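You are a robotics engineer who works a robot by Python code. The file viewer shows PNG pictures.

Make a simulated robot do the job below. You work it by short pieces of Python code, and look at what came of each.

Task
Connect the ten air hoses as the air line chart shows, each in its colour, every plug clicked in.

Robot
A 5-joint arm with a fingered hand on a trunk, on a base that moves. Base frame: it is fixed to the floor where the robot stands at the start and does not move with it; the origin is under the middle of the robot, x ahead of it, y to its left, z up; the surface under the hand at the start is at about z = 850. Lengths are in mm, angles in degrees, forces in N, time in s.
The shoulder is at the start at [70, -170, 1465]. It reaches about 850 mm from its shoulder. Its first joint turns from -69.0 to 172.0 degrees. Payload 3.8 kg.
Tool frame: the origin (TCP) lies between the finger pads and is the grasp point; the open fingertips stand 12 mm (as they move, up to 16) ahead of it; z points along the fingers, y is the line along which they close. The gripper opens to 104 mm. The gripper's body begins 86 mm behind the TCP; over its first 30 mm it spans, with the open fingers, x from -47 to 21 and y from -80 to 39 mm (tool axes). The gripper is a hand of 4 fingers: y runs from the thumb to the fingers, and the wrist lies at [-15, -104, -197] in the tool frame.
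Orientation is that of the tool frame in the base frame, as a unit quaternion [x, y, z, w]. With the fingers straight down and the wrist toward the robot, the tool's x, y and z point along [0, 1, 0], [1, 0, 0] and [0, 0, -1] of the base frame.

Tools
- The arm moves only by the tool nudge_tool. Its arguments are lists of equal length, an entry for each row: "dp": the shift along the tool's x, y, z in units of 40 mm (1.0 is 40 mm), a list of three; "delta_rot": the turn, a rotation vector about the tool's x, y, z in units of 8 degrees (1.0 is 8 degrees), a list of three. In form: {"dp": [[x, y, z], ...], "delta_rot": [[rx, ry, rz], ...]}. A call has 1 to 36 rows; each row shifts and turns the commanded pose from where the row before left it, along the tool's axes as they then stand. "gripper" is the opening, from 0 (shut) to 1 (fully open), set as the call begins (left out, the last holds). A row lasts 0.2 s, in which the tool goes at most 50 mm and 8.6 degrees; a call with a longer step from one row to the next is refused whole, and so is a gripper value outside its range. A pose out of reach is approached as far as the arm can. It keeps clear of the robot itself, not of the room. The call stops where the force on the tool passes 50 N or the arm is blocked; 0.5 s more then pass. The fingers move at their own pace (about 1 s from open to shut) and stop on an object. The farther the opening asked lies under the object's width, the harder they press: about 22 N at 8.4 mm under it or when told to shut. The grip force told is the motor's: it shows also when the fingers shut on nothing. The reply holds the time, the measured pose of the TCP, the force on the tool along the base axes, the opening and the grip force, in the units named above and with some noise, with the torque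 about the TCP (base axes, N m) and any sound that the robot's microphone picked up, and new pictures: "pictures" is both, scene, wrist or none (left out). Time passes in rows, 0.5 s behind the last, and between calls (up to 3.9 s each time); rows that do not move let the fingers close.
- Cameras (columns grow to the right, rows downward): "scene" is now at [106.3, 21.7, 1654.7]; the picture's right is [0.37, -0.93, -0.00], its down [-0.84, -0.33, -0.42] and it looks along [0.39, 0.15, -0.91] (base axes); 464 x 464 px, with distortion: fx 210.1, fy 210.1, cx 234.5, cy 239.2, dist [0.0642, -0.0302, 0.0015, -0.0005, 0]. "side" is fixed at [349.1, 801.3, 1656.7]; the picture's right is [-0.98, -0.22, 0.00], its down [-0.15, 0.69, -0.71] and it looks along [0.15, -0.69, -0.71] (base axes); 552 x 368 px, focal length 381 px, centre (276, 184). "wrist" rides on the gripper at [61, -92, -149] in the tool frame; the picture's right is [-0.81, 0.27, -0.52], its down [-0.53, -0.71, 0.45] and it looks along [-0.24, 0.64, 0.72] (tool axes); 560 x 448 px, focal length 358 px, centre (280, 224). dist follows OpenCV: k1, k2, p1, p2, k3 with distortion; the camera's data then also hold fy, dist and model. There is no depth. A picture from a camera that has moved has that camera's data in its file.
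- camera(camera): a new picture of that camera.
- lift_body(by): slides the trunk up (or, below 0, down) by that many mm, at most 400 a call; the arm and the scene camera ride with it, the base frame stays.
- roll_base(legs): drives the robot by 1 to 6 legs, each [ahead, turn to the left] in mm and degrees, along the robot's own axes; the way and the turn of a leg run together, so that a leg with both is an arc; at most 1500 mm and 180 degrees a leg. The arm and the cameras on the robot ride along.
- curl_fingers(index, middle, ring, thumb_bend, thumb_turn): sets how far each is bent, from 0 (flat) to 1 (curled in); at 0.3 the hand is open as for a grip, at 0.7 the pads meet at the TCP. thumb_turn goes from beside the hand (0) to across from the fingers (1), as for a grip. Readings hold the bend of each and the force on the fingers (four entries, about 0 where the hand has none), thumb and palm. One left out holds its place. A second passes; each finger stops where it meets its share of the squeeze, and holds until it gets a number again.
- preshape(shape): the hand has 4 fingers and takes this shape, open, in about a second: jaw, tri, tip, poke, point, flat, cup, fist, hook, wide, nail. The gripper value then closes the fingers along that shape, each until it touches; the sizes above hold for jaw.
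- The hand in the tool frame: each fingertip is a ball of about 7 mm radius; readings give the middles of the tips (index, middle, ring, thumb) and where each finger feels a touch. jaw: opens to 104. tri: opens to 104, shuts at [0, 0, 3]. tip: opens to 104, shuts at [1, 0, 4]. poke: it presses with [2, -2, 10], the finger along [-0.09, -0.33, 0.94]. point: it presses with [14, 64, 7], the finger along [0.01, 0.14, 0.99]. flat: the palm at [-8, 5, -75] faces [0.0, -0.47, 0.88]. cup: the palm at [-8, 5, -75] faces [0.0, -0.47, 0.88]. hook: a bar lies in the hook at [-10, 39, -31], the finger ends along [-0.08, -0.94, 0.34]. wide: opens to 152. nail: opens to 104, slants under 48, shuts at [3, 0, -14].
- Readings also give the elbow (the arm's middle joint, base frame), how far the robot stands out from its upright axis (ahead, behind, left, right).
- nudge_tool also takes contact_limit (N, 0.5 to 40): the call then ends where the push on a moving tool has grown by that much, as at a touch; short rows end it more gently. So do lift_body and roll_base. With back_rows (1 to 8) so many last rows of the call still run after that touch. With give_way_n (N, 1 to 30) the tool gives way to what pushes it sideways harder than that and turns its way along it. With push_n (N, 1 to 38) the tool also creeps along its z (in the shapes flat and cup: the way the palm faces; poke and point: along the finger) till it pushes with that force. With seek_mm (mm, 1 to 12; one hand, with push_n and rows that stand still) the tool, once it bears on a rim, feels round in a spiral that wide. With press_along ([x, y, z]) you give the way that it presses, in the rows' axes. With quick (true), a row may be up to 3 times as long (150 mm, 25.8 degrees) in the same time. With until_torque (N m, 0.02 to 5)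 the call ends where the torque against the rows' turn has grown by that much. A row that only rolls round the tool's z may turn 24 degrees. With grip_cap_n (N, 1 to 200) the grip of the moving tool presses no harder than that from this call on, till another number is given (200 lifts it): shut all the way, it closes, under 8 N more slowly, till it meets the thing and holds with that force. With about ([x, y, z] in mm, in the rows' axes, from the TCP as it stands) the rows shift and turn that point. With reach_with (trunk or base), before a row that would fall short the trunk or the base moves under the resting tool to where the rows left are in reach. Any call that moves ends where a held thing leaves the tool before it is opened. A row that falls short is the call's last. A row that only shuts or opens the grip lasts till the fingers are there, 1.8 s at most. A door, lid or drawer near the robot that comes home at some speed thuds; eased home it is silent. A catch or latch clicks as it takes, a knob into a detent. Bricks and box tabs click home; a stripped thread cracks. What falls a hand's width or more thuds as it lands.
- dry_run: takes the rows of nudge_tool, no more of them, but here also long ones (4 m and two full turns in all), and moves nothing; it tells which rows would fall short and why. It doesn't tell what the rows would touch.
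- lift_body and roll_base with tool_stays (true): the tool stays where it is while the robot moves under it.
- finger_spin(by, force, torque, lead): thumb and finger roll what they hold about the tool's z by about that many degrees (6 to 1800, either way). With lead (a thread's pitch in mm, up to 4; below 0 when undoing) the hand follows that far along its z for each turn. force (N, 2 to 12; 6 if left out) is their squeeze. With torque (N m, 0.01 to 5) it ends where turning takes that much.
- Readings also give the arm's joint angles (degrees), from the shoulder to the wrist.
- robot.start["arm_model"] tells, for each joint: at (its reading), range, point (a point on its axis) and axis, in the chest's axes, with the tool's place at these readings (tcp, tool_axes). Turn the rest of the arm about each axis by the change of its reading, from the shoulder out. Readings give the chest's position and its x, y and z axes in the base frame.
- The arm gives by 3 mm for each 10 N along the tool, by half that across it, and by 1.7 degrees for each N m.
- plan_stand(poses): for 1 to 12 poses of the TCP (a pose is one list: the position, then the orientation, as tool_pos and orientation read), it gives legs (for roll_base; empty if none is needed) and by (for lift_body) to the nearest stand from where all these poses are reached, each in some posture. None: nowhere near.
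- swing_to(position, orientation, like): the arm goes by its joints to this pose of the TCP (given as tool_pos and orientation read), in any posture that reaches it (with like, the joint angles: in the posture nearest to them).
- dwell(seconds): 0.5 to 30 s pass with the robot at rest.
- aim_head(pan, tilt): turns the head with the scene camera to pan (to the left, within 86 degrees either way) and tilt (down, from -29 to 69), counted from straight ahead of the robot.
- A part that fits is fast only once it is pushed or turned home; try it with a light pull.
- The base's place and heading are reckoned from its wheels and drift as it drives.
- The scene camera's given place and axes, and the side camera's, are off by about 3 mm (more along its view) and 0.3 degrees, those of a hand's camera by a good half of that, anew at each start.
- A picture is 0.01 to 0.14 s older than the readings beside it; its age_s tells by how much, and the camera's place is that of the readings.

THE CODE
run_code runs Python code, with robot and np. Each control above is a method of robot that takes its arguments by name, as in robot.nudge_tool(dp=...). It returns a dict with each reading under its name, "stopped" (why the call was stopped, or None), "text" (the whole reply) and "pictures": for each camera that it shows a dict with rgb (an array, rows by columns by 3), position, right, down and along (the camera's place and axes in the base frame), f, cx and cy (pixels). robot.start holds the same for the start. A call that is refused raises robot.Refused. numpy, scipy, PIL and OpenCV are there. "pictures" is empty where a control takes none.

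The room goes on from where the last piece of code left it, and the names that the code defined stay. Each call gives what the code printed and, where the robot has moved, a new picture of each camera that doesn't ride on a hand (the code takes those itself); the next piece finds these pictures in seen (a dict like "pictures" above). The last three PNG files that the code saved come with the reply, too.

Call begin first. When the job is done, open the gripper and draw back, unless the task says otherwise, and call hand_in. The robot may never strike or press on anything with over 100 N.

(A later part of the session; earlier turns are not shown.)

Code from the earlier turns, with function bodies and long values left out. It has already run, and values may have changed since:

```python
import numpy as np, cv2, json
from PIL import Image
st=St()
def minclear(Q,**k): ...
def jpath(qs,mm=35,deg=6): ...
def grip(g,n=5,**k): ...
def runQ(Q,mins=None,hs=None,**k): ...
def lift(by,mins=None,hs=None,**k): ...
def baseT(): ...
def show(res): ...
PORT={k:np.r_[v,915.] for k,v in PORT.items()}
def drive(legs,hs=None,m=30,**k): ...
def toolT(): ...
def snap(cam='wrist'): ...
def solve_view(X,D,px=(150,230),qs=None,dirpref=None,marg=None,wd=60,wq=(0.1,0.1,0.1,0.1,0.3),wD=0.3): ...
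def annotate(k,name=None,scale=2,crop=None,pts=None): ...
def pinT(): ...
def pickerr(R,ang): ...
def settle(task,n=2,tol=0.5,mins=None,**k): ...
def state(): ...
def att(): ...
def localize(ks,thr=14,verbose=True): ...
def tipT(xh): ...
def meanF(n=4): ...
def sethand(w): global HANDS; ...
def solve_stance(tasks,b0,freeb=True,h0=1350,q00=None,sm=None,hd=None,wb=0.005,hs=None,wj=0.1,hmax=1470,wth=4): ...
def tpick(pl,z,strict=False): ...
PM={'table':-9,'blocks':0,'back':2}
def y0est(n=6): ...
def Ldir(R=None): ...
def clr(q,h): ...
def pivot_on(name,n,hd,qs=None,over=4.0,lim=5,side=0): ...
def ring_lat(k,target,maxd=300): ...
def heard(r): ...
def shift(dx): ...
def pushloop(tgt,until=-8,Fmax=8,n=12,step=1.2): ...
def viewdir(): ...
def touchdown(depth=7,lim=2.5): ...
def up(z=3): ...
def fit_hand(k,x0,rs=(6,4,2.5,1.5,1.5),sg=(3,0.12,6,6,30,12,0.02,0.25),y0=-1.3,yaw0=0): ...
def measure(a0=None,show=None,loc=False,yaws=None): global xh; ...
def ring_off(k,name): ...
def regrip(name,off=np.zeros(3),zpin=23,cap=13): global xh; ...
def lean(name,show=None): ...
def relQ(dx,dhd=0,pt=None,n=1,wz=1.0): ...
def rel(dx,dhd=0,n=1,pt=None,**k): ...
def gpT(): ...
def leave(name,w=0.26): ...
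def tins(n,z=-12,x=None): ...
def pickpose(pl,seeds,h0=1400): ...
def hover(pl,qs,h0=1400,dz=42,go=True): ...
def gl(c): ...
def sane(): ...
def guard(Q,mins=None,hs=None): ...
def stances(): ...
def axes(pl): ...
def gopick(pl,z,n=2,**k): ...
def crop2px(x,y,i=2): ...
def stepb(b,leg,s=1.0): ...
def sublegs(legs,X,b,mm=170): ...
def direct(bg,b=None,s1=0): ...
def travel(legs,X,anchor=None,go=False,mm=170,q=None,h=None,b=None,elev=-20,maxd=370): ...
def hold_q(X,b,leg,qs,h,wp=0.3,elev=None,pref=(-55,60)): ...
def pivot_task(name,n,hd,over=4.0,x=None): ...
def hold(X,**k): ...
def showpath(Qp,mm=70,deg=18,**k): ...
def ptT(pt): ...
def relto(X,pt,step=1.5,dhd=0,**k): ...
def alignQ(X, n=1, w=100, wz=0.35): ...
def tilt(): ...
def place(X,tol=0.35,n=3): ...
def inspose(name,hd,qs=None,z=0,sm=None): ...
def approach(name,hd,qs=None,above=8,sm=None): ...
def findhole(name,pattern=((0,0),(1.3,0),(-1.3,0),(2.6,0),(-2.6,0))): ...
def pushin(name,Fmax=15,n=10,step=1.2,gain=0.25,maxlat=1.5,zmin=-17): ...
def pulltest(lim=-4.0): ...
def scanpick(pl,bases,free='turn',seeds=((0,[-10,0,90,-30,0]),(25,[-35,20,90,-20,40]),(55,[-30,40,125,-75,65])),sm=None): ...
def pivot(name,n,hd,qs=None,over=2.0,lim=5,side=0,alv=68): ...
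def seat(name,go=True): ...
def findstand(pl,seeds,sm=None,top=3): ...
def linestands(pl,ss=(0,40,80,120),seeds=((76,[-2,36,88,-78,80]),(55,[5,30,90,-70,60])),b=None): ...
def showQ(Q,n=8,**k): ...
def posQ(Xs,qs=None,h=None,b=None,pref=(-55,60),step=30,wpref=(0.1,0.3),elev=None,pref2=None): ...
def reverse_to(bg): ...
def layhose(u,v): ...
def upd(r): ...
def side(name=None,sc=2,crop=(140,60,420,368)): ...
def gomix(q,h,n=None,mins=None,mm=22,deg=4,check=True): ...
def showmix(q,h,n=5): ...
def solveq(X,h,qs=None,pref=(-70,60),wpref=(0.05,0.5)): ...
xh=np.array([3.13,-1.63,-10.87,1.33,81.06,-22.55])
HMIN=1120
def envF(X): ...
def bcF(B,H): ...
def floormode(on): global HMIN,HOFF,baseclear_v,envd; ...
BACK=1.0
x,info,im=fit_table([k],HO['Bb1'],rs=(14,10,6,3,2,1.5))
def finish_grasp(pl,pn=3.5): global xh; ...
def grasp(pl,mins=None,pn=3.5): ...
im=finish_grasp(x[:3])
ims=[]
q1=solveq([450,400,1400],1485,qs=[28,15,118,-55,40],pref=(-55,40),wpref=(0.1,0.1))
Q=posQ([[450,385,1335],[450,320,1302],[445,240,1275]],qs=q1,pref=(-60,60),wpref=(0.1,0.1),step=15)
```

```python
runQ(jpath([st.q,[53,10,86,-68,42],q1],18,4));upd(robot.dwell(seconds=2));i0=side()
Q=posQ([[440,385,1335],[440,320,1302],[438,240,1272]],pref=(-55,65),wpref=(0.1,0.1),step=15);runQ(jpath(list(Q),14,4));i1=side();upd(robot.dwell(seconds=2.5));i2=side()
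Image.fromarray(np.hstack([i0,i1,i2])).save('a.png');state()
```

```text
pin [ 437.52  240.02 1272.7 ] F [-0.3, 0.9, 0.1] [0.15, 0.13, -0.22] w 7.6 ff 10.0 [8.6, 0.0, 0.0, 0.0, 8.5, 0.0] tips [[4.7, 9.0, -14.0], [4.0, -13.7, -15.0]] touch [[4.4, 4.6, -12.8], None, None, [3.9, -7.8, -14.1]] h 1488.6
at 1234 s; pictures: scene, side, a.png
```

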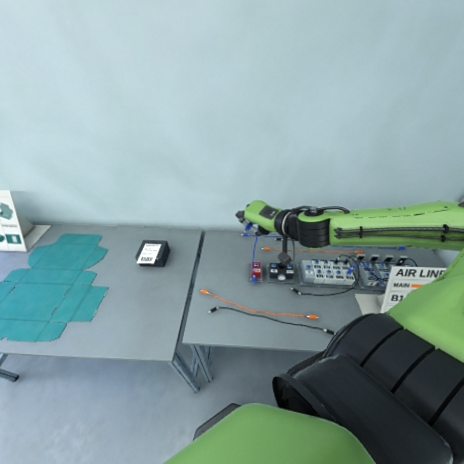

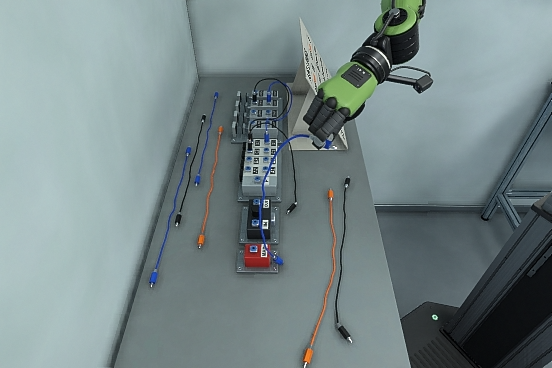

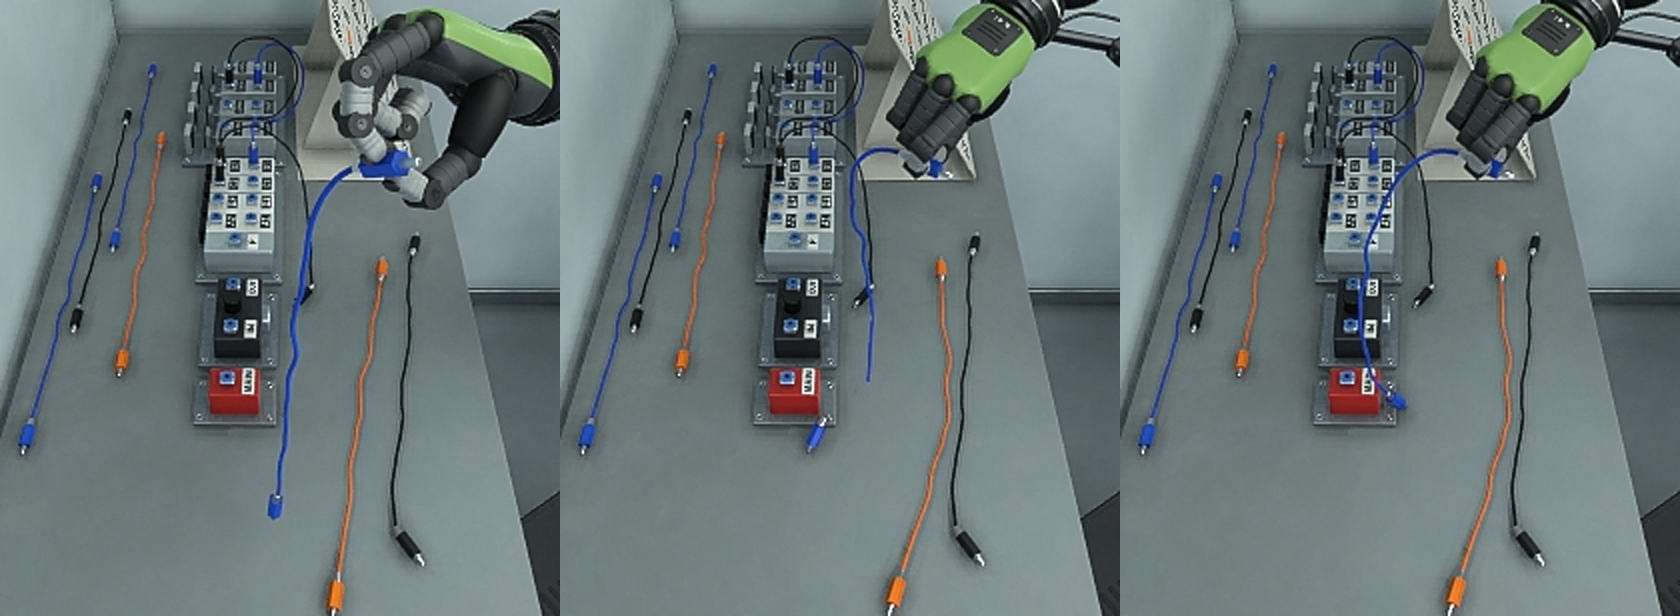

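```python
Q=posQ([[380,170,1255],[380,80,1205]],pref=(-70,75),wpref=(0.1,0.2),step=15);showQ(Q,5);runQ(jpath(list(Q),14,4));i0=side();upd(robot.dwell(seconds=2));i1=side()
Image.fromarray(np.hstack([i0,i1])).save('a.png');state()
```

```text
[-24.  90. 131. -30.  68.] [ 438.  240. 1273.] stem [-0.8  0.6 -0.3] hd 45 [405, 355, 382, 537, 369]
[-32. 103. 138. -47.  64.] [ 419.  210. 1252.] stem [-0.7  0.5 -0.5] hd 34 [392, 393, 404, 563, 358]
[-35. 102. 138. -51.  63.] [ 413.  189. 1228.] stem [-0.7  0.5 -0.5] hd 29 [368, 383, 409, 562, 334]
[-40.  99. 138. -63.  64.] [ 415.  141. 1205.] stem [-0.6  0.6 -0.6] hd 14 [346, 358, 405, 556, 303]
[-45.  97. 138. -77.  67.] [ 404.   78. 1185.] stem [-0.4  0.6 -0.7] hd -4 [327, 302, 413, 551, 282]
  pin [ 406.83   78.54 1184.31] F [-0.7, -0.1, -0.1] [0.07, -0.06, -0.05] w 7.1 ff 9.8 [9.0, 0.0, 0.0, 0.0, 9.0, 0.0] tips [[4.5, 8.6, -13.9], [2.5, -14.0, -14.8]] touch [[2.6, 4.5, -11.9], None, None, [2.4, -8.0, -13.8]] h 1487.8
at 1241 s; pictures: scene, side, a.png
```

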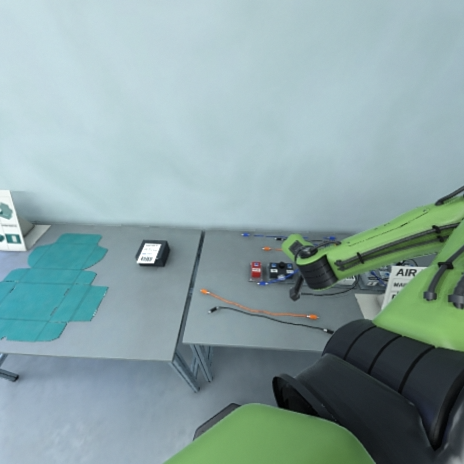

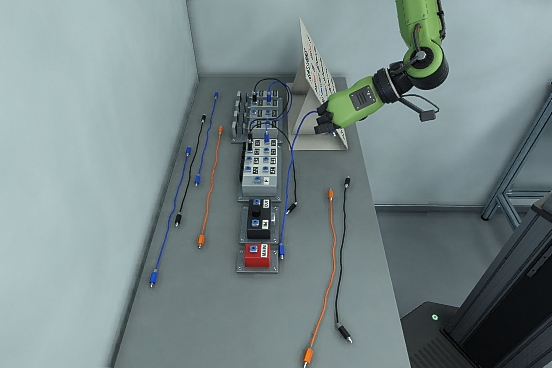

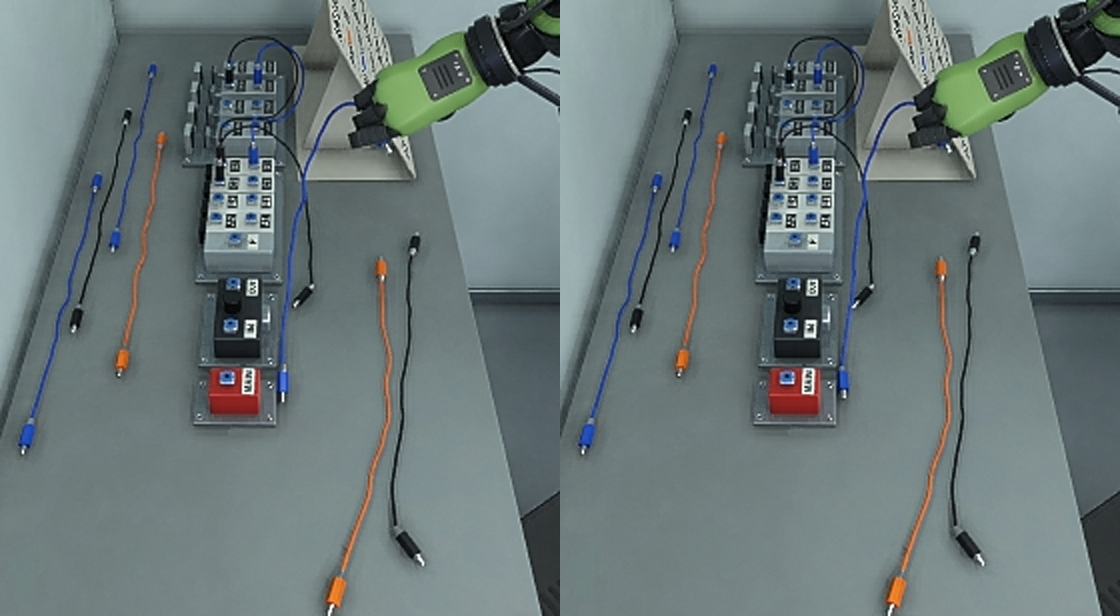

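```python
lift(-40);drive([[-55,0],[0,44-baseT()[2]]]);print(att())
q1=solveq([300,-40,1110],1485,pref=(-85,55));showmix(q1,1485,4)
gomix(q1,1485,n=1,mm=14);i0=side();Image.fromarray(i0).save('a.png');print(att())
```

```text
t 1244.7 stop None | T [ 387.36  151.45 1134.69] q [-46.2  99.  138.  -77.6  69.5] h 1447.8 F [0.7, -0.3, -0.1] w 7.1 ff 10.0 
   base [-182.57  200.06   44.06]
{'pin': [378.6, 159.0, 1144.6], 'elev': -69, 'azim': 132, 'hd': 8}
[-46.  99. 138. -78.  70.] 1448 [ 379.  159. 1145.] 8 [287, 354, 442, 610, 271]
[-48.  92. 136. -84.  66.] 1457 [ 376.  110. 1135.] -4 [276, 330, 443, 587, 257]
[-49.  85. 134. -90.  62.] 1466 [ 362.   59. 1125.] -16 [265, 288, 453, 566, 250]
[-51.  78. 132. -96.  58.] 1476 [ 336.    8. 1116.] -29 [256, 248, 472, 547, 252]
[ -52.   72.  130. -102.   54.] 1485 [ 300.  -40. 1110.] -41 [249, 213, 503, 532, 264]
{'pin': [300.9, -38.5, 1107.9], 'elev': -76, 'azim': 179, 'hd': -41}
at 1251 s; pictures: scene, side, a.png
```

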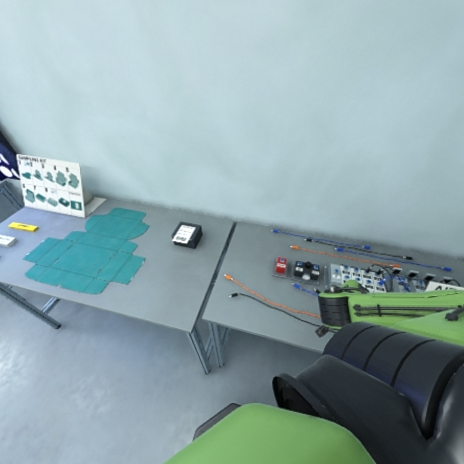

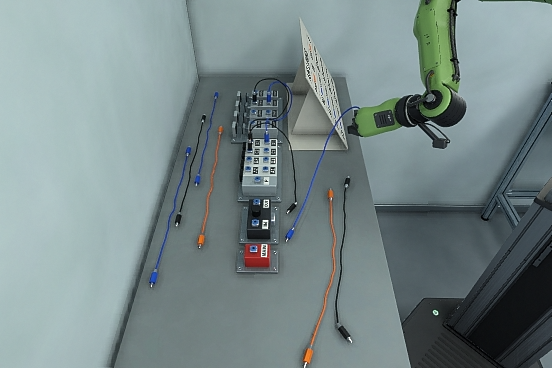

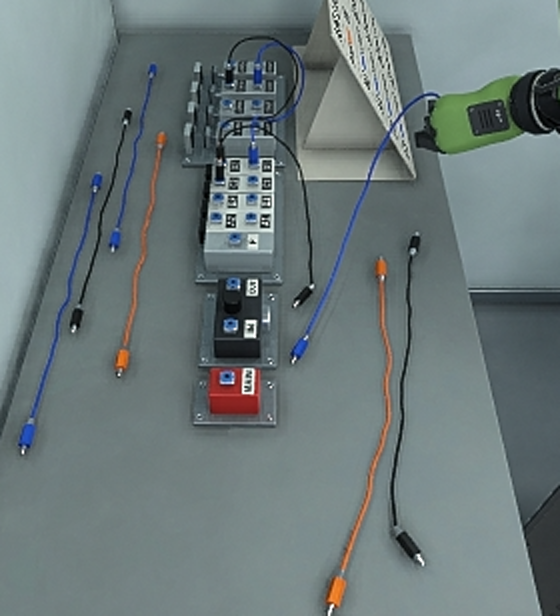

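```python
q1=solveq([262,-118,1108],1485,pref=(-95,52));showmix(q1,1485,2);gomix(q1,1485,n=1,mm=12);i0=side()
q2=solveq([420,-110,985],1310,pref=(-92,45));showmix(q2,1310,4)
Image.fromarray(i0).save('a.png')
for nm in('B1','A1'): show(solve_stance([pivot_task(nm,(0,1),-45)],baseT(),False,1250,[[-22,75,75,-68,39]],hd=[-45],sm={'blocks':3}))
show(solve_stance([tins('C1')],baseT(),False,1250,[[-22,75,75,-68,39]],hd=[-42],sm={'blocks':3}))
```

```text
[ -52.   71.  130. -102.   54.] 1484 [ 301.  -38. 1108.] -41 [247, 213, 502, 532, 262]
[ -56.   70.  128. -105.   52.] 1484 [ 282.  -79. 1105.] -49 [239, 185, 516, 526, 268]
[ -59.   69.  125. -108.   51.] 1485 [ 262. -118. 1108.] -55 [237, 162, 532, 521, 280]
[ -60.   69.  125. -108.   51.] 1484 [ 262. -120. 1106.] -55 [235, 161, 532, 520, 279]
[ -57.   72.  121. -106.   50.] 1440 [ 302. -117. 1069.] -52 [200, 133, 496, 529, 226]
[ -54.   75.  117. -104.   48.] 1397 [ 342. -115. 1037.] -50 [168, 116, 460, 537, 175]
[ -51.   78.  113. -101.   46.] 1353 [ 381. -112. 1008.] -48 [131, 114, 422, 546, 129]
[-48.  80. 109. -99.  45.] 1310 [ 420. -110.  985.] -46 [97, 120, 383, 554, 87]
base [-182.57  200.06   44.06] cost 0.0 [155.44 600.06 375.54 640.83 385.  ]
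    q [-26.  75.  83. -75.  38.] h 1239 err 0.0 hd -45 [54, 117, 255, 567, 12]
base [-182.57  200.06   44.06] cost 0.0 [155.44 600.06 375.54 640.83 385.  ]
    q [-20.  75.  90. -83.  32.] h 1211 err 0.0 hd -45 [54, 151, 256, 573, 12]
base [-182.57  200.06   44.06] cost 0.0 [155.44 600.06 375.54 640.83 385.  ]
    q [-36.  79.  80. -67.  53.] h 1251 err 0.0 hd -42 [50, 90, 256, 554, 5]
at 1254 s; pictures: scene, side, a.png
```

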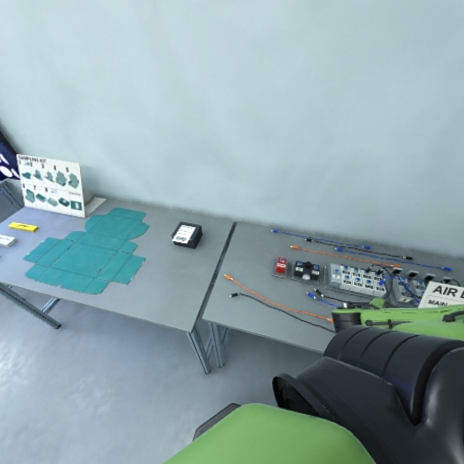

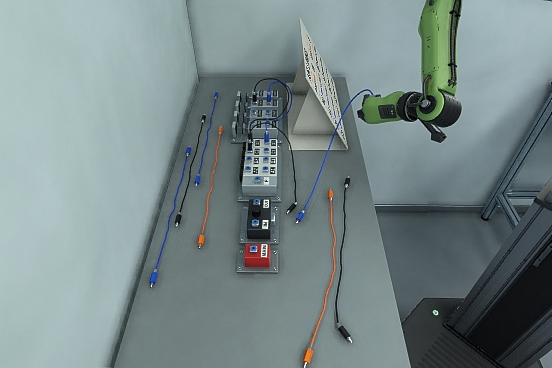

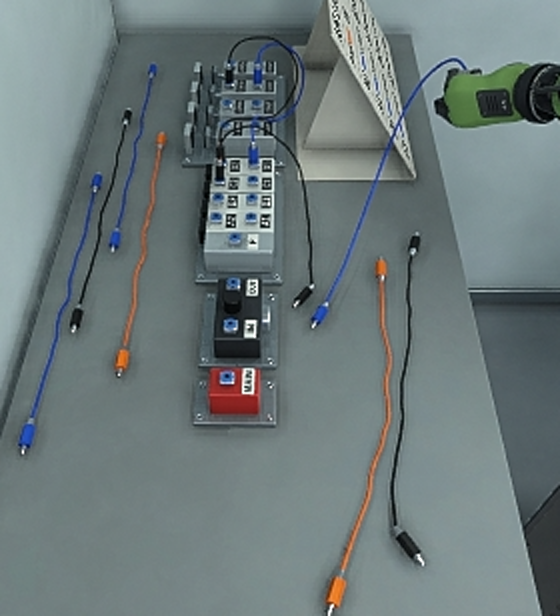

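```python
drive([[-32,0]]);i0=side();lift(-60);drive([[32,0]])
q2=solveq([420,-110,985],1310,pref=(-92,45));gomix(q2,1310,n=3);i1=side()
q3=np.array([-26,75,83,-75,38.]);showmix(q3,1239+50,3);gomix(q3,1239+50,n=2);i2=side()
Image.fromarray(np.hstack([i0,i1,i2])).save('a.png');k,im=measure(a0=[90,100]);localize([k]);annotate(k,'b.png',1.5)
```

```text
t 1255.1 stop None | T [ 239.39 -156.85 1105.49] q [ -59.6   69.3  124.9 -108.    51.2] h 1483.7 F [-0.3, 0.0, 0.7] w 7.6 ff 9.5 
   base [-200.19  173.98   44.26]
t 1258.0 stop None | T [ 261.56 -134.23 1044.69] q [ -59.4   69.3  124.9 -108.    51.1] h 1425.0 F [-0.1, 0.3, -0.7] w 7.7 ff 10.3 
   base [-179.33  196.63   44.36]
[-47.  80. 109. -98.  44.] 1312 [ 421. -109.  985.] -46 [99, 121, 383, 554, 87]
[-40.  78. 100. -91.  42.] 1304 [ 467. -117.  980.] -46 [97, 127, 336, 557, 64]
[-33.  77.  92. -83.  40.] 1297 [ 509. -129.  978.] -46 [99, 139, 293, 561, 60]
[-26.  75.  83. -75.  38.] 1289 [ 547. -143.  978.] -45 [103, 149, 255, 567, 46]
  xh [  2.68  -1.52 -11.57   4.07  99.55  60.74] inl 0.78 134 [-0.    0.02] tip [ 27.27   0.25 -15.71]
localize n 2 shift [ 1.06 -0.   -0.01  0.6 ] rms 0.07 dz 0.5
at 1270 s; pictures: scene, side, a.png, b.png
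```

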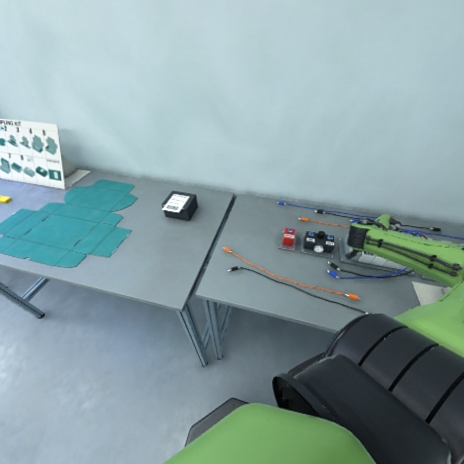

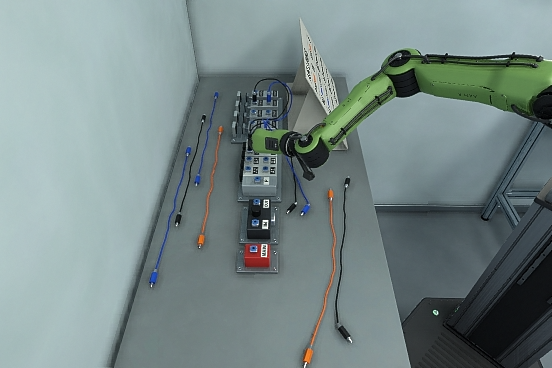

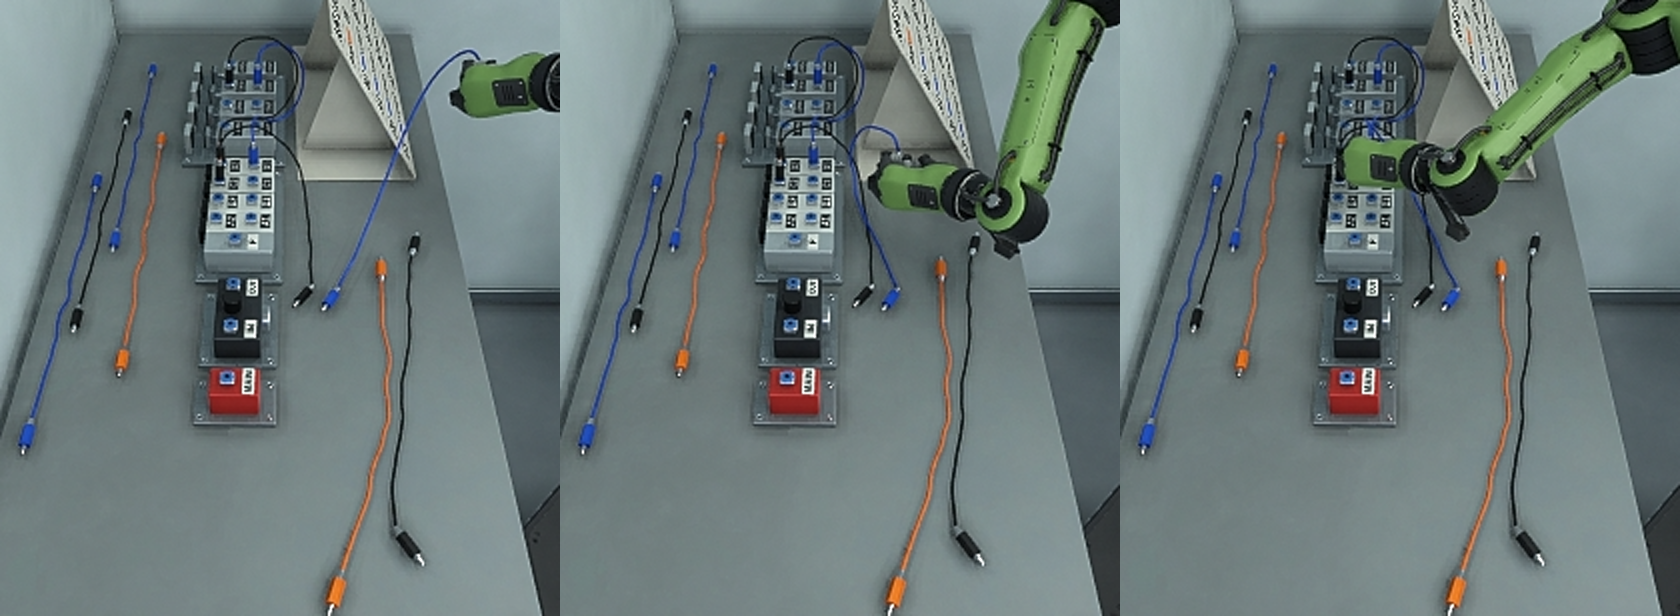

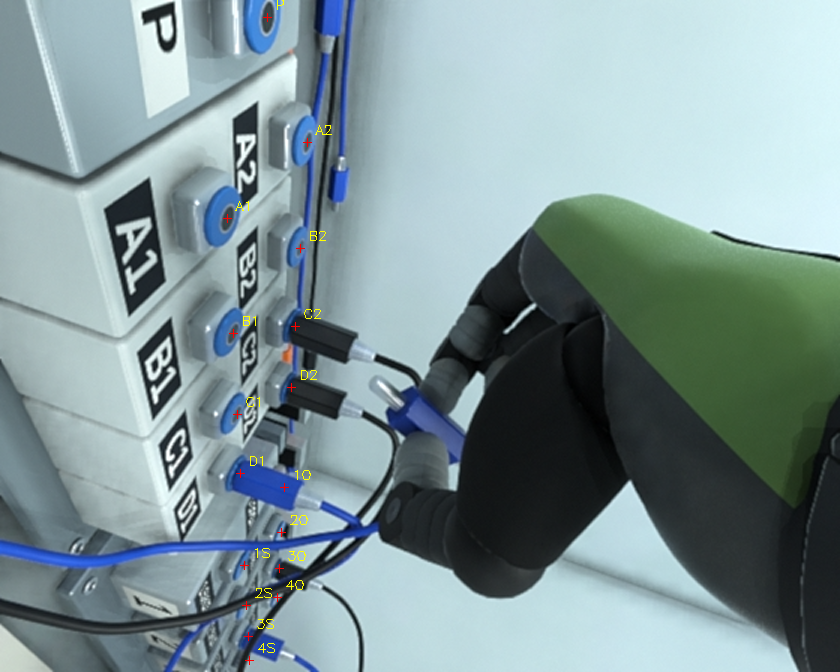

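```python
pivot('B1',(0,1),-44,over=4.5)
o=inspose('C1',-42);print(clr(o['q'],o['h']-12))
```

```text
pivot [-28.  75.  84. -74.  40.] 1249 0.0 -44 L [-0.12  0.99  0.  ] {'table': 57, 'chart': 116, 'back': 255, 'right': 563, 'blocks': 12}
  xh [  2.75  -1.31 -13.2   -2.78  98.94  42.91] inl 0.61 113 [-0.01 -0.03] tip [ 27.42  -2.52 -17.08]
localize: too few 1
  tip [ -0.29 -14.75  -4.79]
  F [ 0.94 -2.16 -0.47] short 1.9078899292745177
  xh [  2.74  -1.9  -12.52  -4.59  79.08  42.01] inl 0.76 141 [ 0.03 -0.43] tip [27.21 -3.9  -7.8 ]
  pin [ 546.63 -145.28  946.72] F [-0.3, -0.2, -0.2] [-0.12, -0.2, 0.21] w 7.0 ff 10.2 [8.1, 0.0, 0.1, 0.0, 8.1, 0.1] tips [[3.9, 8.9, -13.6], [3.7, -14.0, -15.5]] touch [[3.3, 4.5, -13.5], None, None, [3.0, -8.3, -14.1]] h 1262.6
inspose [-48.  88.  85. -78.  58.] 1215 0.0 -43 {'table': 24, 'chart': 97, 'back': 256, 'right': 555, 'blocks': 12}
{'table': 12, 'chart': 89, 'back': 260, 'right': 557, 'blocks': 5}
at 1282 s; pictures: scene, side, a.png
```

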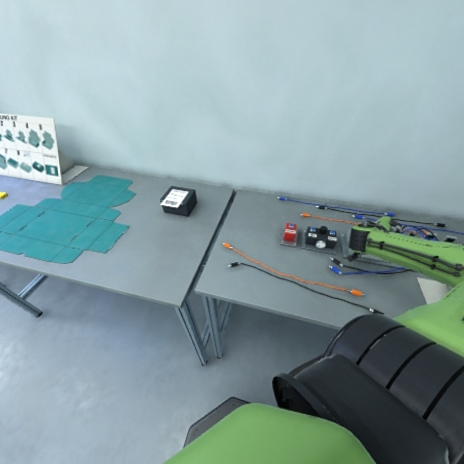

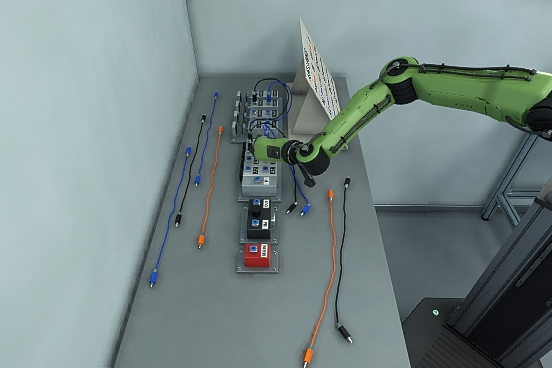

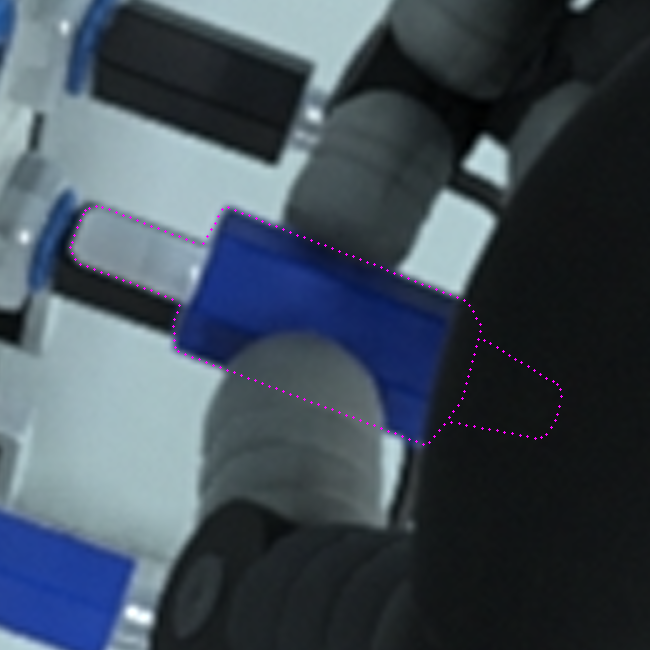

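```python
pivot('B1',(0,1),-44,over=8.5)
o=inspose('C1',-42);print(clr(o['q'],o['h']-12))
```

```text
pivot [-28.  75.  84. -75.  40.] 1246 0.0 -44 L [-0.12  0.99  0.  ] {'table': 56, 'chart': 119, 'back': 255, 'right': 564, 'blocks': 11}
  xh [  2.74  -1.94 -12.55  -3.37  76.77  42.37] inl 0.9 137 [ 0.02 -0.3 ] tip [27.03 -3.41 -6.84]
localize: too few 0
  tip [  0.45 -13.84  -5.6 ]
  F [ 0.67 -1.67  0.43] short 1.306886820949984
  xh [  2.48  -1.83 -12.38  -8.32  75.09  43.29] inl 0.81 137 [ 0.02 -0.33] tip [26.38 -5.44 -6.02]
  pin [ 548.13 -143.01  949.31] F [-1.0, -0.6, 0.3] [-0.07, 0.13, -0.1] w 6.7 ff 10.1 [7.9, 0.0, 0.0, 0.0, 7.9, 0.0] tips [[2.9, 8.7, -13.6], [3.7, -14.0, -15.5]] touch [[3.5, 5.5, -13.0], None, None, [2.8, -8.5, -13.9]] h 1264.3
inspose [-48.  88.  85. -78.  63.] 1222 0.0 -43 {'table': 29, 'chart': 96, 'back': 256, 'right': 555, 'blocks': 12}
{'table': 17, 'chart': 87, 'back': 259, 'right': 555, 'blocks': 4}
at 1293 s; pictures: scene, side, a.png
```

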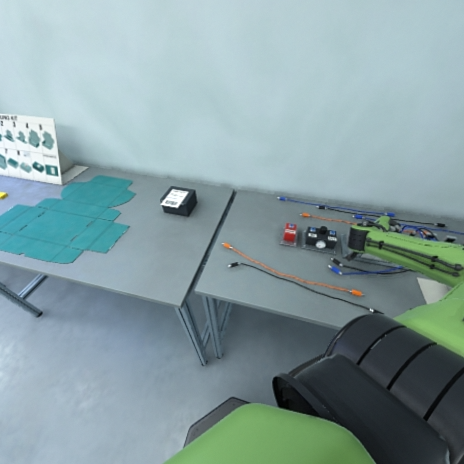

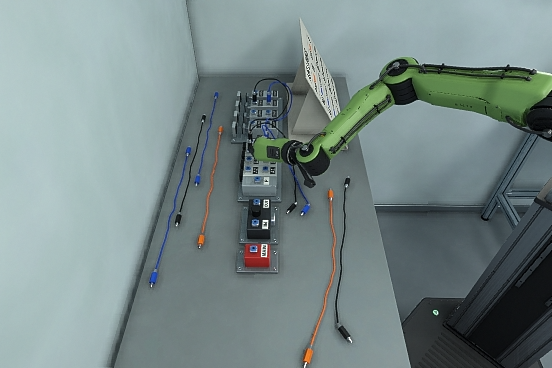

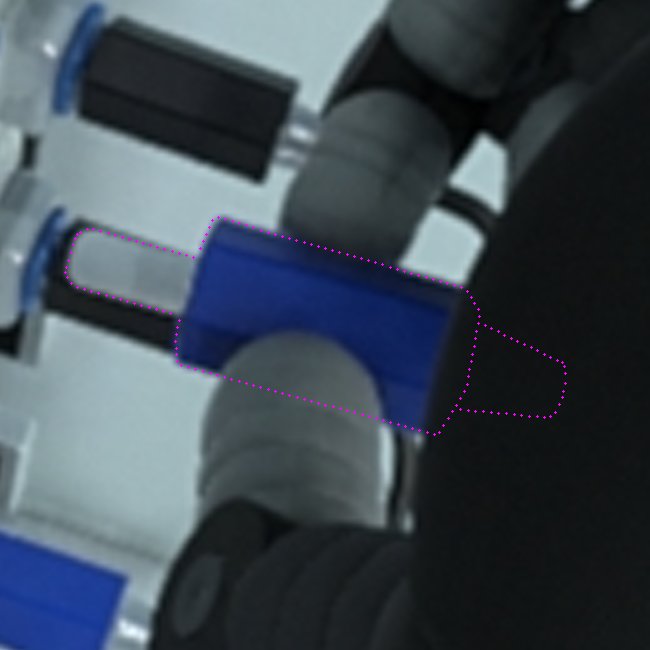

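```python
k,im=measure(a0=[68,75],yaws=[-2,-6])
approach('C1',-42)
ok,tgt=findhole('C1');print(ok,meanF(3));state()
k=snap();Image.fromarray(annotate(k,None,5,(180,200,330,330))).save('b.png')
```

```text
xh [  2.32  -1.79 -12.32  -7.98  74.75  42.53] inl 0.85 137 [ 0.03 -0.33] tip [26.2  -5.26 -5.81]
inspose [-47.  87.  85. -77.  63.] 1223 0.0 -43 {'table': 30, 'chart': 96, 'back': 256, 'right': 555, 'blocks': 12}
  xh [  2.56  -1.79 -12.89  -6.89  74.03  45.11] inl 0.88 136 [ 0.01 -0.15] tip [26.42 -4.79 -6.06]
  rings 2 [0.46 0.32 0.  ]
  xh [  2.28  -1.68 -12.85  -6.59  74.49  41.71] inl 0.6 137 [ 0.02 -0.17] tip [26.21 -4.55 -6.21]
  rings 2 [0.56 0.7  0.  ]
 try 0 0 resid [-0.01 -0.29] z 0.87 True
   then 0.45 [0.06 0.12 2.41]
  xh [  2.26  -1.48 -13.15  -7.45  75.55  38.81] inl 0.75 133 [ 0.01 -0.19] tip [26.27 -4.72 -6.97]
  rings 3 [1.09 0.37 0.  ]
  xh [  2.42  -1.48 -12.99  -5.25  71.86  42.7 ] inl 0.88 136 [ 0.01 -0.16] tip [26.07 -3.77 -5.24]
  rings 4 [ 1.43 -0.02  0.  ]
 try 1.3 0 resid [ 0.32 -0.16] z -0.1 True
   then 0.34 [-0.41  0.28  2.76]
  xh [  2.9   -1.48 -12.65  -3.78  67.7   37.36] inl 0.82 134 [-0.01 -0.13] tip [25.98 -3.13 -3.18]
  rings 3 [0.49 0.86 0.  ]
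  xh [  2.14  -1.31 -13.26  -4.22  66.17  47.67] inl 0.85 133 [-0.    0.03] tip [24.94 -3.15 -3.18]
  rings 8 [0.78 0.22 0.  ]
 try -1.3 0 resid [-0.33 -0.18] z -2.29 True
   then -2.71 [-0.37 -0.12  0.88]
  xh [  2.56  -1.42 -12.99  -3.37  66.5   40.38] inl 0.92 138 [-0.01 -0.16] tip [25.45 -2.89 -3.04]
  rings 8 [ 0.6  -0.19  0.  ]
  xh [  2.93  -1.5  -13.17  -4.83  65.92  38.17] inl 0.92 138 [-0.   -0.24] tip [25.67 -3.6  -3.  ]
  rings 8 [1.1  0.61 0.  ]
  xh [  3.01  -1.52 -12.4   -4.83  67.78  19.05] inl 0.89 143 [-0.01 -0.18] tip [26.07 -3.63 -2.98]
  rings 8 [ 0.57 -0.03  0.  ]
 try 2.6 0 resid [-0.09 -0.23] z 0.06 True
   then 0.45 [0.29 0.12 3.11]
  xh [  3.26  -1.41 -12.02  -2.42  66.67  34.52] inl 0.93 138 [-0.02 -0.16] tip [26.2  -2.47 -2.13]
  rings 8 [0.09 0.34 0.  ]
  xh [  3.39  -1.35 -11.7   -3.    69.34  29.38] inl 0.89 138 [-0.02 -0.24] tip [26.75 -2.66 -2.89]
  rings 8 [-0.16  0.28  0.  ]
 try -2.6 0 resid [ 0.21 -0.03] z -1.11 True
   then -1.35 [0.19 0.14 0.07]
False [-0.02 -0.49  0.48]
  pin [ 546.38 -171.09  934.72] F [0.0, -0.9, 0.3] [0.07, -0.49, 0.48] w 7.9 ff 9.8 [8.8, 0.1, 0.0, 0.0, 8.3, 0.1] tips [[4.8, 9.9, -13.7], [3.2, -13.9, -15.1]] touch [[2.7, 5.3, -13.1], None, None, [3.1, -8.1, -15.5]] h 1231.8
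at 1331 s; pictures: scene, side, b.png
```

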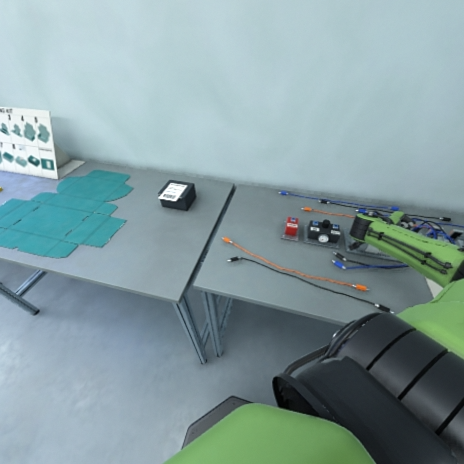

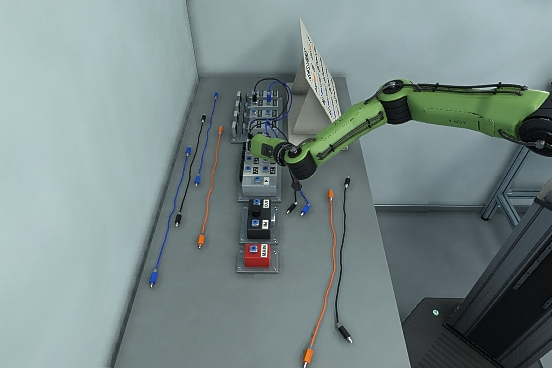

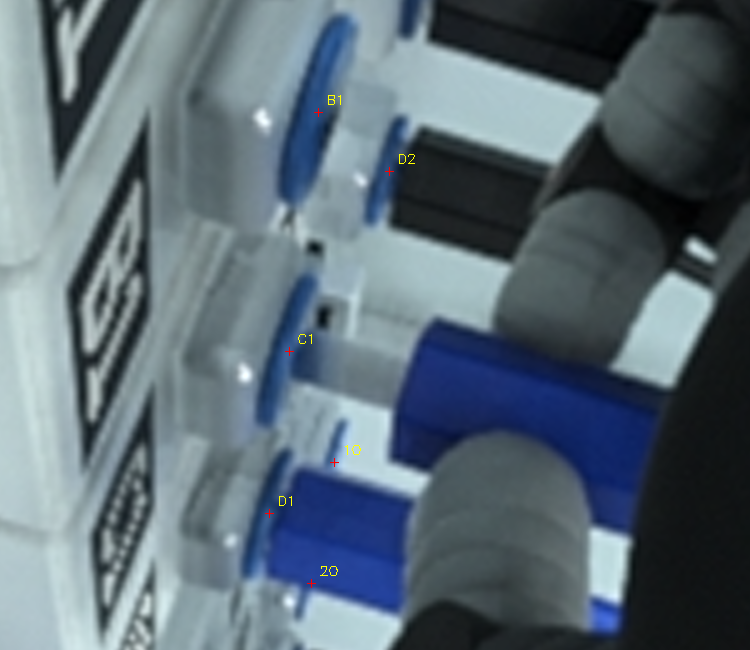

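```python
def probe(tgt):
    for i in range(5):
        F=meanF(3);z=tipT(xh)[2]-tgt[2]
        if z<-3.0 or (F[2]>2.3 and i>0 and z>-2.0) or F[2]>5: break
        rel(np.r_[np.clip(F[:2]*0.25,-.5,.5)*(np.abs(F[:2])>0.6),-1.2])
    print('   probe',round(z,2),F);return z<-3.0
def findhole(name,pattern=((0,0),(-1.4,0),(1.4,0),(-2.8,0),(2.8,0))):
    for a,b in pattern:
        up(3.5)
        for j in range(3):
            k,im=measure();tgt=PORT[name]+ring_off(k,name);v,w=viewdir();X=tgt+a*v+b*w+[0,0,3.5];e=X-tipT(xh)
            if np.linalg.norm(e[:2])<0.45 and tilt()<3: break
            e=place(X)
            if j==1 and np.linalg.norm(e[:2])<0.45: break
        z,hit=touchdown();print(' try',a,b,'resid',e[:2],'z',round(z,2),hit)
        if z<-3.0 or probe(tgt): return True,tgt
    return False,tgt
if probe(tgt): print(clr(st.q,st.cp[2]-10));seat('C1')
```

```text
probe -3.87 [ 1.04 -0.46  2.81]
{'table': 46, 'chart': 97, 'back': 250, 'right': 558, 'blocks': 4}
   [ 0.28  3.69 -4.12] [ 0.78 -0.33  3.55] [10.8, 9.9] 7.7 [3.2, 5.1, -11.6] [3.8, -7.9, -14.6] 
   [ 0.11  4.1  -5.42] [ 0.75 -0.25  5.51] [11.0, 10.0] 7.7 [2.9, 5.0, -11.9] [2.6, -8.2, -13.7] 
   [ 0.5   3.11 -6.57] [ 1.35 -0.92  5.66] [11.0, 10.1] 7.7 [3.2, 4.8, -12.1] [3.0, -7.9, -14.0] 
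   [ 0.45  3.47 -6.52] [-0.37 -1.62  7.31] [10.6, 10.2] 7.7 [3.7, 5.1, -11.9] [3.5, -8.0, -12.9] 
   [ 1.21  1.93 -8.5 ] [-1.07 -0.84  8.74] [13.8, 14.3] 7.5 [3.2, 5.2, -10.9] [3.7, -8.4, -12.3] 
   [ 0.15  1.56 -9.07] [ 0.71 -1.91  9.6 ] [14.3, 13.2] 7.5 [2.5, 4.8, -11.1] [2.7, -8.1, -11.2] 
   [ 1.37  2.51 -9.34] [-0.88 -1.33 11.4 ] [14.0, 14.2] 7.5 [2.5, 5.3, -10.7] [3.0, -7.9, -12.6] 
   [  0.61   2.03 -10.69] [-0.41 -1.78 11.72] [14.0, 14.0] 7.5 [2.8, 4.2, -11.5] [3.4, -8.1, -11.5] 
   [  0.59   2.67 -11.22] [ 0.57 -2.92 13.73] [15.0, 13.5] 7.4 [3.2, 5.4, -11.0] [3.0, -7.8, -12.5] 
   [  0.23   2.35 -12.48] [ 0.36 -3.54 14.41] [15.2, 13.4] 7.4 [2.7, 5.5, -10.9] [2.5, -8.0, -12.2] 
NOT DONE
at 1350 s; pictures: scene, side, a.png
```

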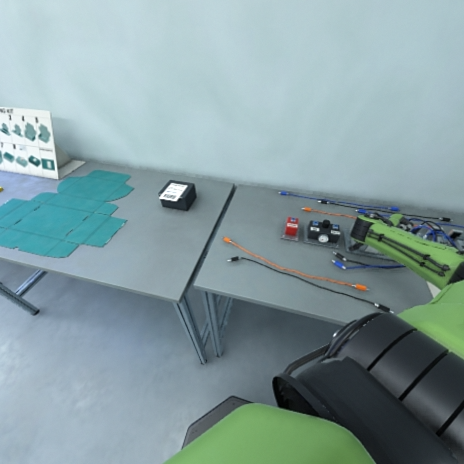

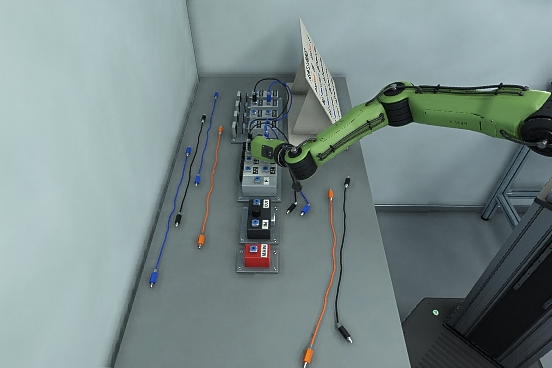

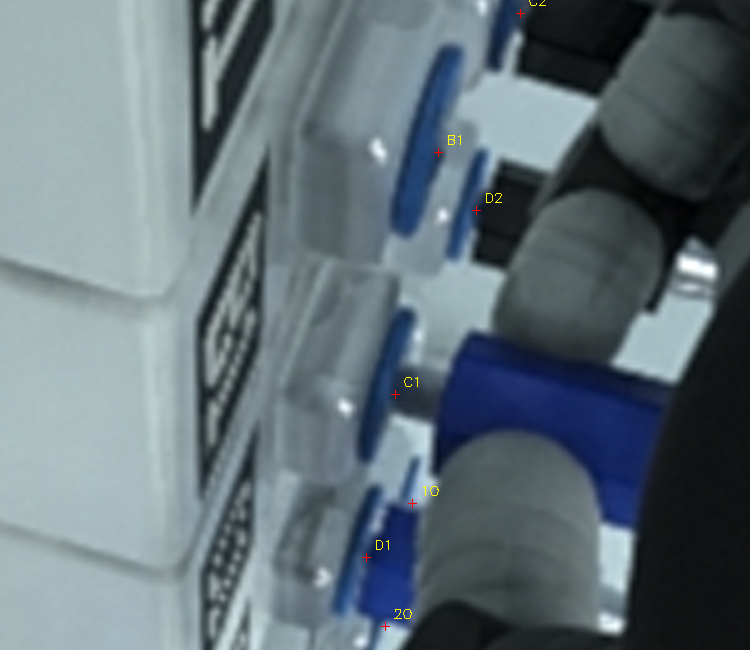

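```python
def nullside(n=4,tol=0.7,gain=0.35):
    for i in range(n):
        F=meanF(4)
        if np.linalg.norm(F[:2])<tol: break
        rel(np.r_[np.clip(F[:2]*gain,-1,1),0])
    print('  null',F,gpT())
rel([0,-0.8,2.0]);nullside();d,c,v,w,k=lean('C1',show='b.png')
h_=pushin('C1',15,n=6,gain=0.35,maxlat=2.5,zmin=-22);k=snap();Image.fromarray(annotate(k,None,5,(180,200,330,330))).save('a.png')
```

```text
null [ 0.73 -0.   10.24] [ 546.78 -171.14  924.3 ]
  xh [  3.66  -1.57 -10.03  -1.56  64.73  28.76] inl 0.67 131 [0.01 0.47] tip [26.26 -2.25  0.63]
  rings 7 [0.3  0.56 0.  ]
  lean: sideways 0.2 along view -2.1 centre [-0.62 -1.51 12.31] gap -0.7
   [  0.44  -1.63 -12.93] [-0.3   0.54 11.53] [15.1, 14.7] 8.0 [3.0, 5.1, -11.0] [4.3, -8.7, -12.6] 
   [  0.2   -2.37 -14.58] [0.08 0.47 9.12] [14.8, 14.6] 8.0 [3.2, 4.5, -11.1] [3.9, -8.0, -13.1] 
   [ -0.18  -1.91 -15.47] [ 0.69 -0.3   9.25] [15.2, 13.9] 8.0 [3.0, 4.2, -11.2] [3.6, -7.8, -12.8] 
   >> ['heard: snap']
   [  0.18  -2.3  -16.73] [-0.16 -0.09  9.59] [15.0, 14.7] 8.1 [2.9, 5.1, -11.8] [4.5, -6.6, -13.1] snap
at 1361 s; pictures: scene, side, b.png, a.png
```

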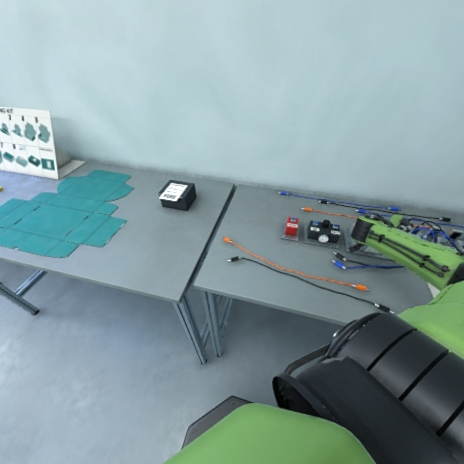

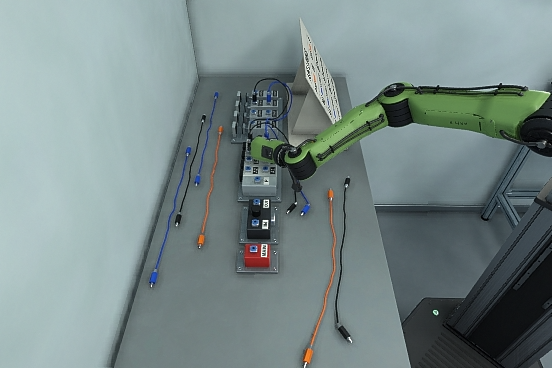

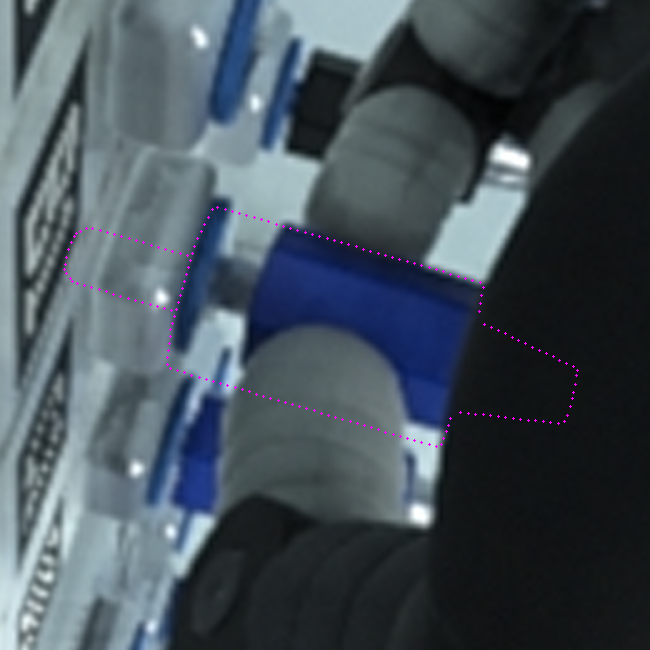

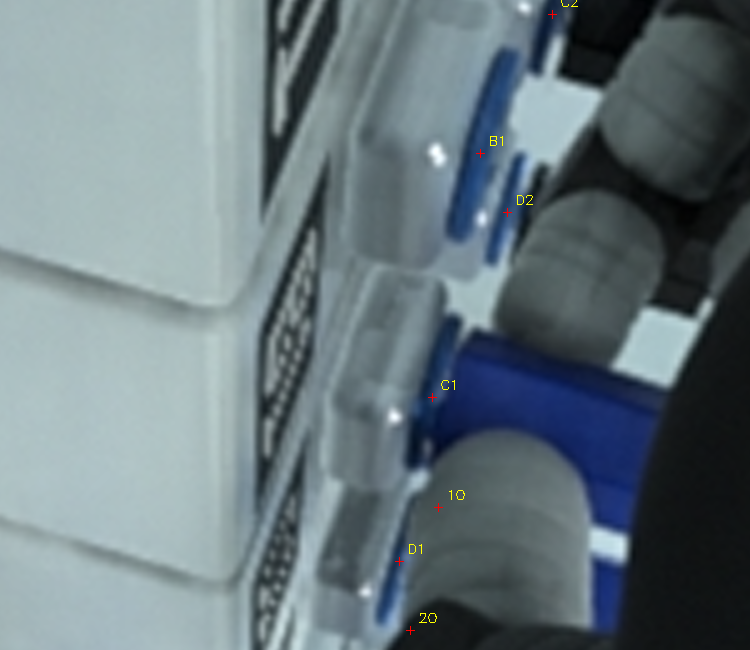

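```python
def seat(name,go=True):
    grip(0,3,grip_cap_n=13);h_=pushin(name,6.5,n=7,gain=0.35,maxlat=2.5)
    for rep in range(3):
        if h_ or st.r['finger forces'][0]<5: break
        if rep==0: grip(0,3,grip_cap_n=16)
        else: rel([0,0,1.5])
        nullside();h_=heard(st.r) or pushin(name,12.5 if rep==0 else 14.5,n=8,gain=0.35,maxlat=2.5,zmin=-20)
    k=snap();Image.fromarray(annotate(k,None,5,(180,200,330,330))).save('a.png')
    if 'snap' in h_ and go:
        if pulltest(): leave(name);k=snap();annotate(k,'b.png',1.5);return True
    print('NOT DONE');return False
print(pulltest());leave('C1');k=snap();annotate(k,'b.png',1.5)
lift(100);q,e,n=solve_view([450,20,856],280,px=(150,230),dirpref=[0.3,-0.2,-1],wd=100);print(q,e,n,minclear(q));showpath([st.q,q],100,30)
```

```text
pull [ 2.6   2.08 -4.58] rose 1.4 [15.6, 14.1] 7.7
True
  left [-0.07  0.08  0.05]
[  2.43  42.78 100.05 -99.81 -18.44] [-0.69  7.45 -2.4 ] [ 0.41 -0.55 -0.73] {'table': 105, 'chart': 256, 'back': 346, 'right': 672, 'blocks': 66}
[-14.  70.  78. -82.  33.] [ 550. -148. 1061.] -54 [193, 121, 245, 580, 109]
[-12.  66.  81. -84.  26.] [ 534. -121. 1039.] -54 [179, 139, 260, 587, 94]
[-10.  62.  85. -87.  18.] [ 519.  -90. 1020.] -53 [157, 161, 276, 596, 97]
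[ -7.  59.  88. -89.  11.] [ 505.  -58. 1005.] -52 [138, 186, 290, 607, 79]
[ -5.  55.  91. -92.   4.] [491. -24. 993.] -51 [123, 213, 303, 620, 67]
[ -2.  51.  94. -95.  -4.] [478.  12. 986.] -49 [113, 237, 316, 636, 47]
[  0.  47.  97. -97. -11.] [465.  47. 983.] -46 [107, 246, 330, 653, 53]
[   2.   43.  100. -100.  -18.] [452.  83. 983.] -43 [105, 256, 346, 672, 66]
at 1377 s; pictures: scene, side, b.png
```

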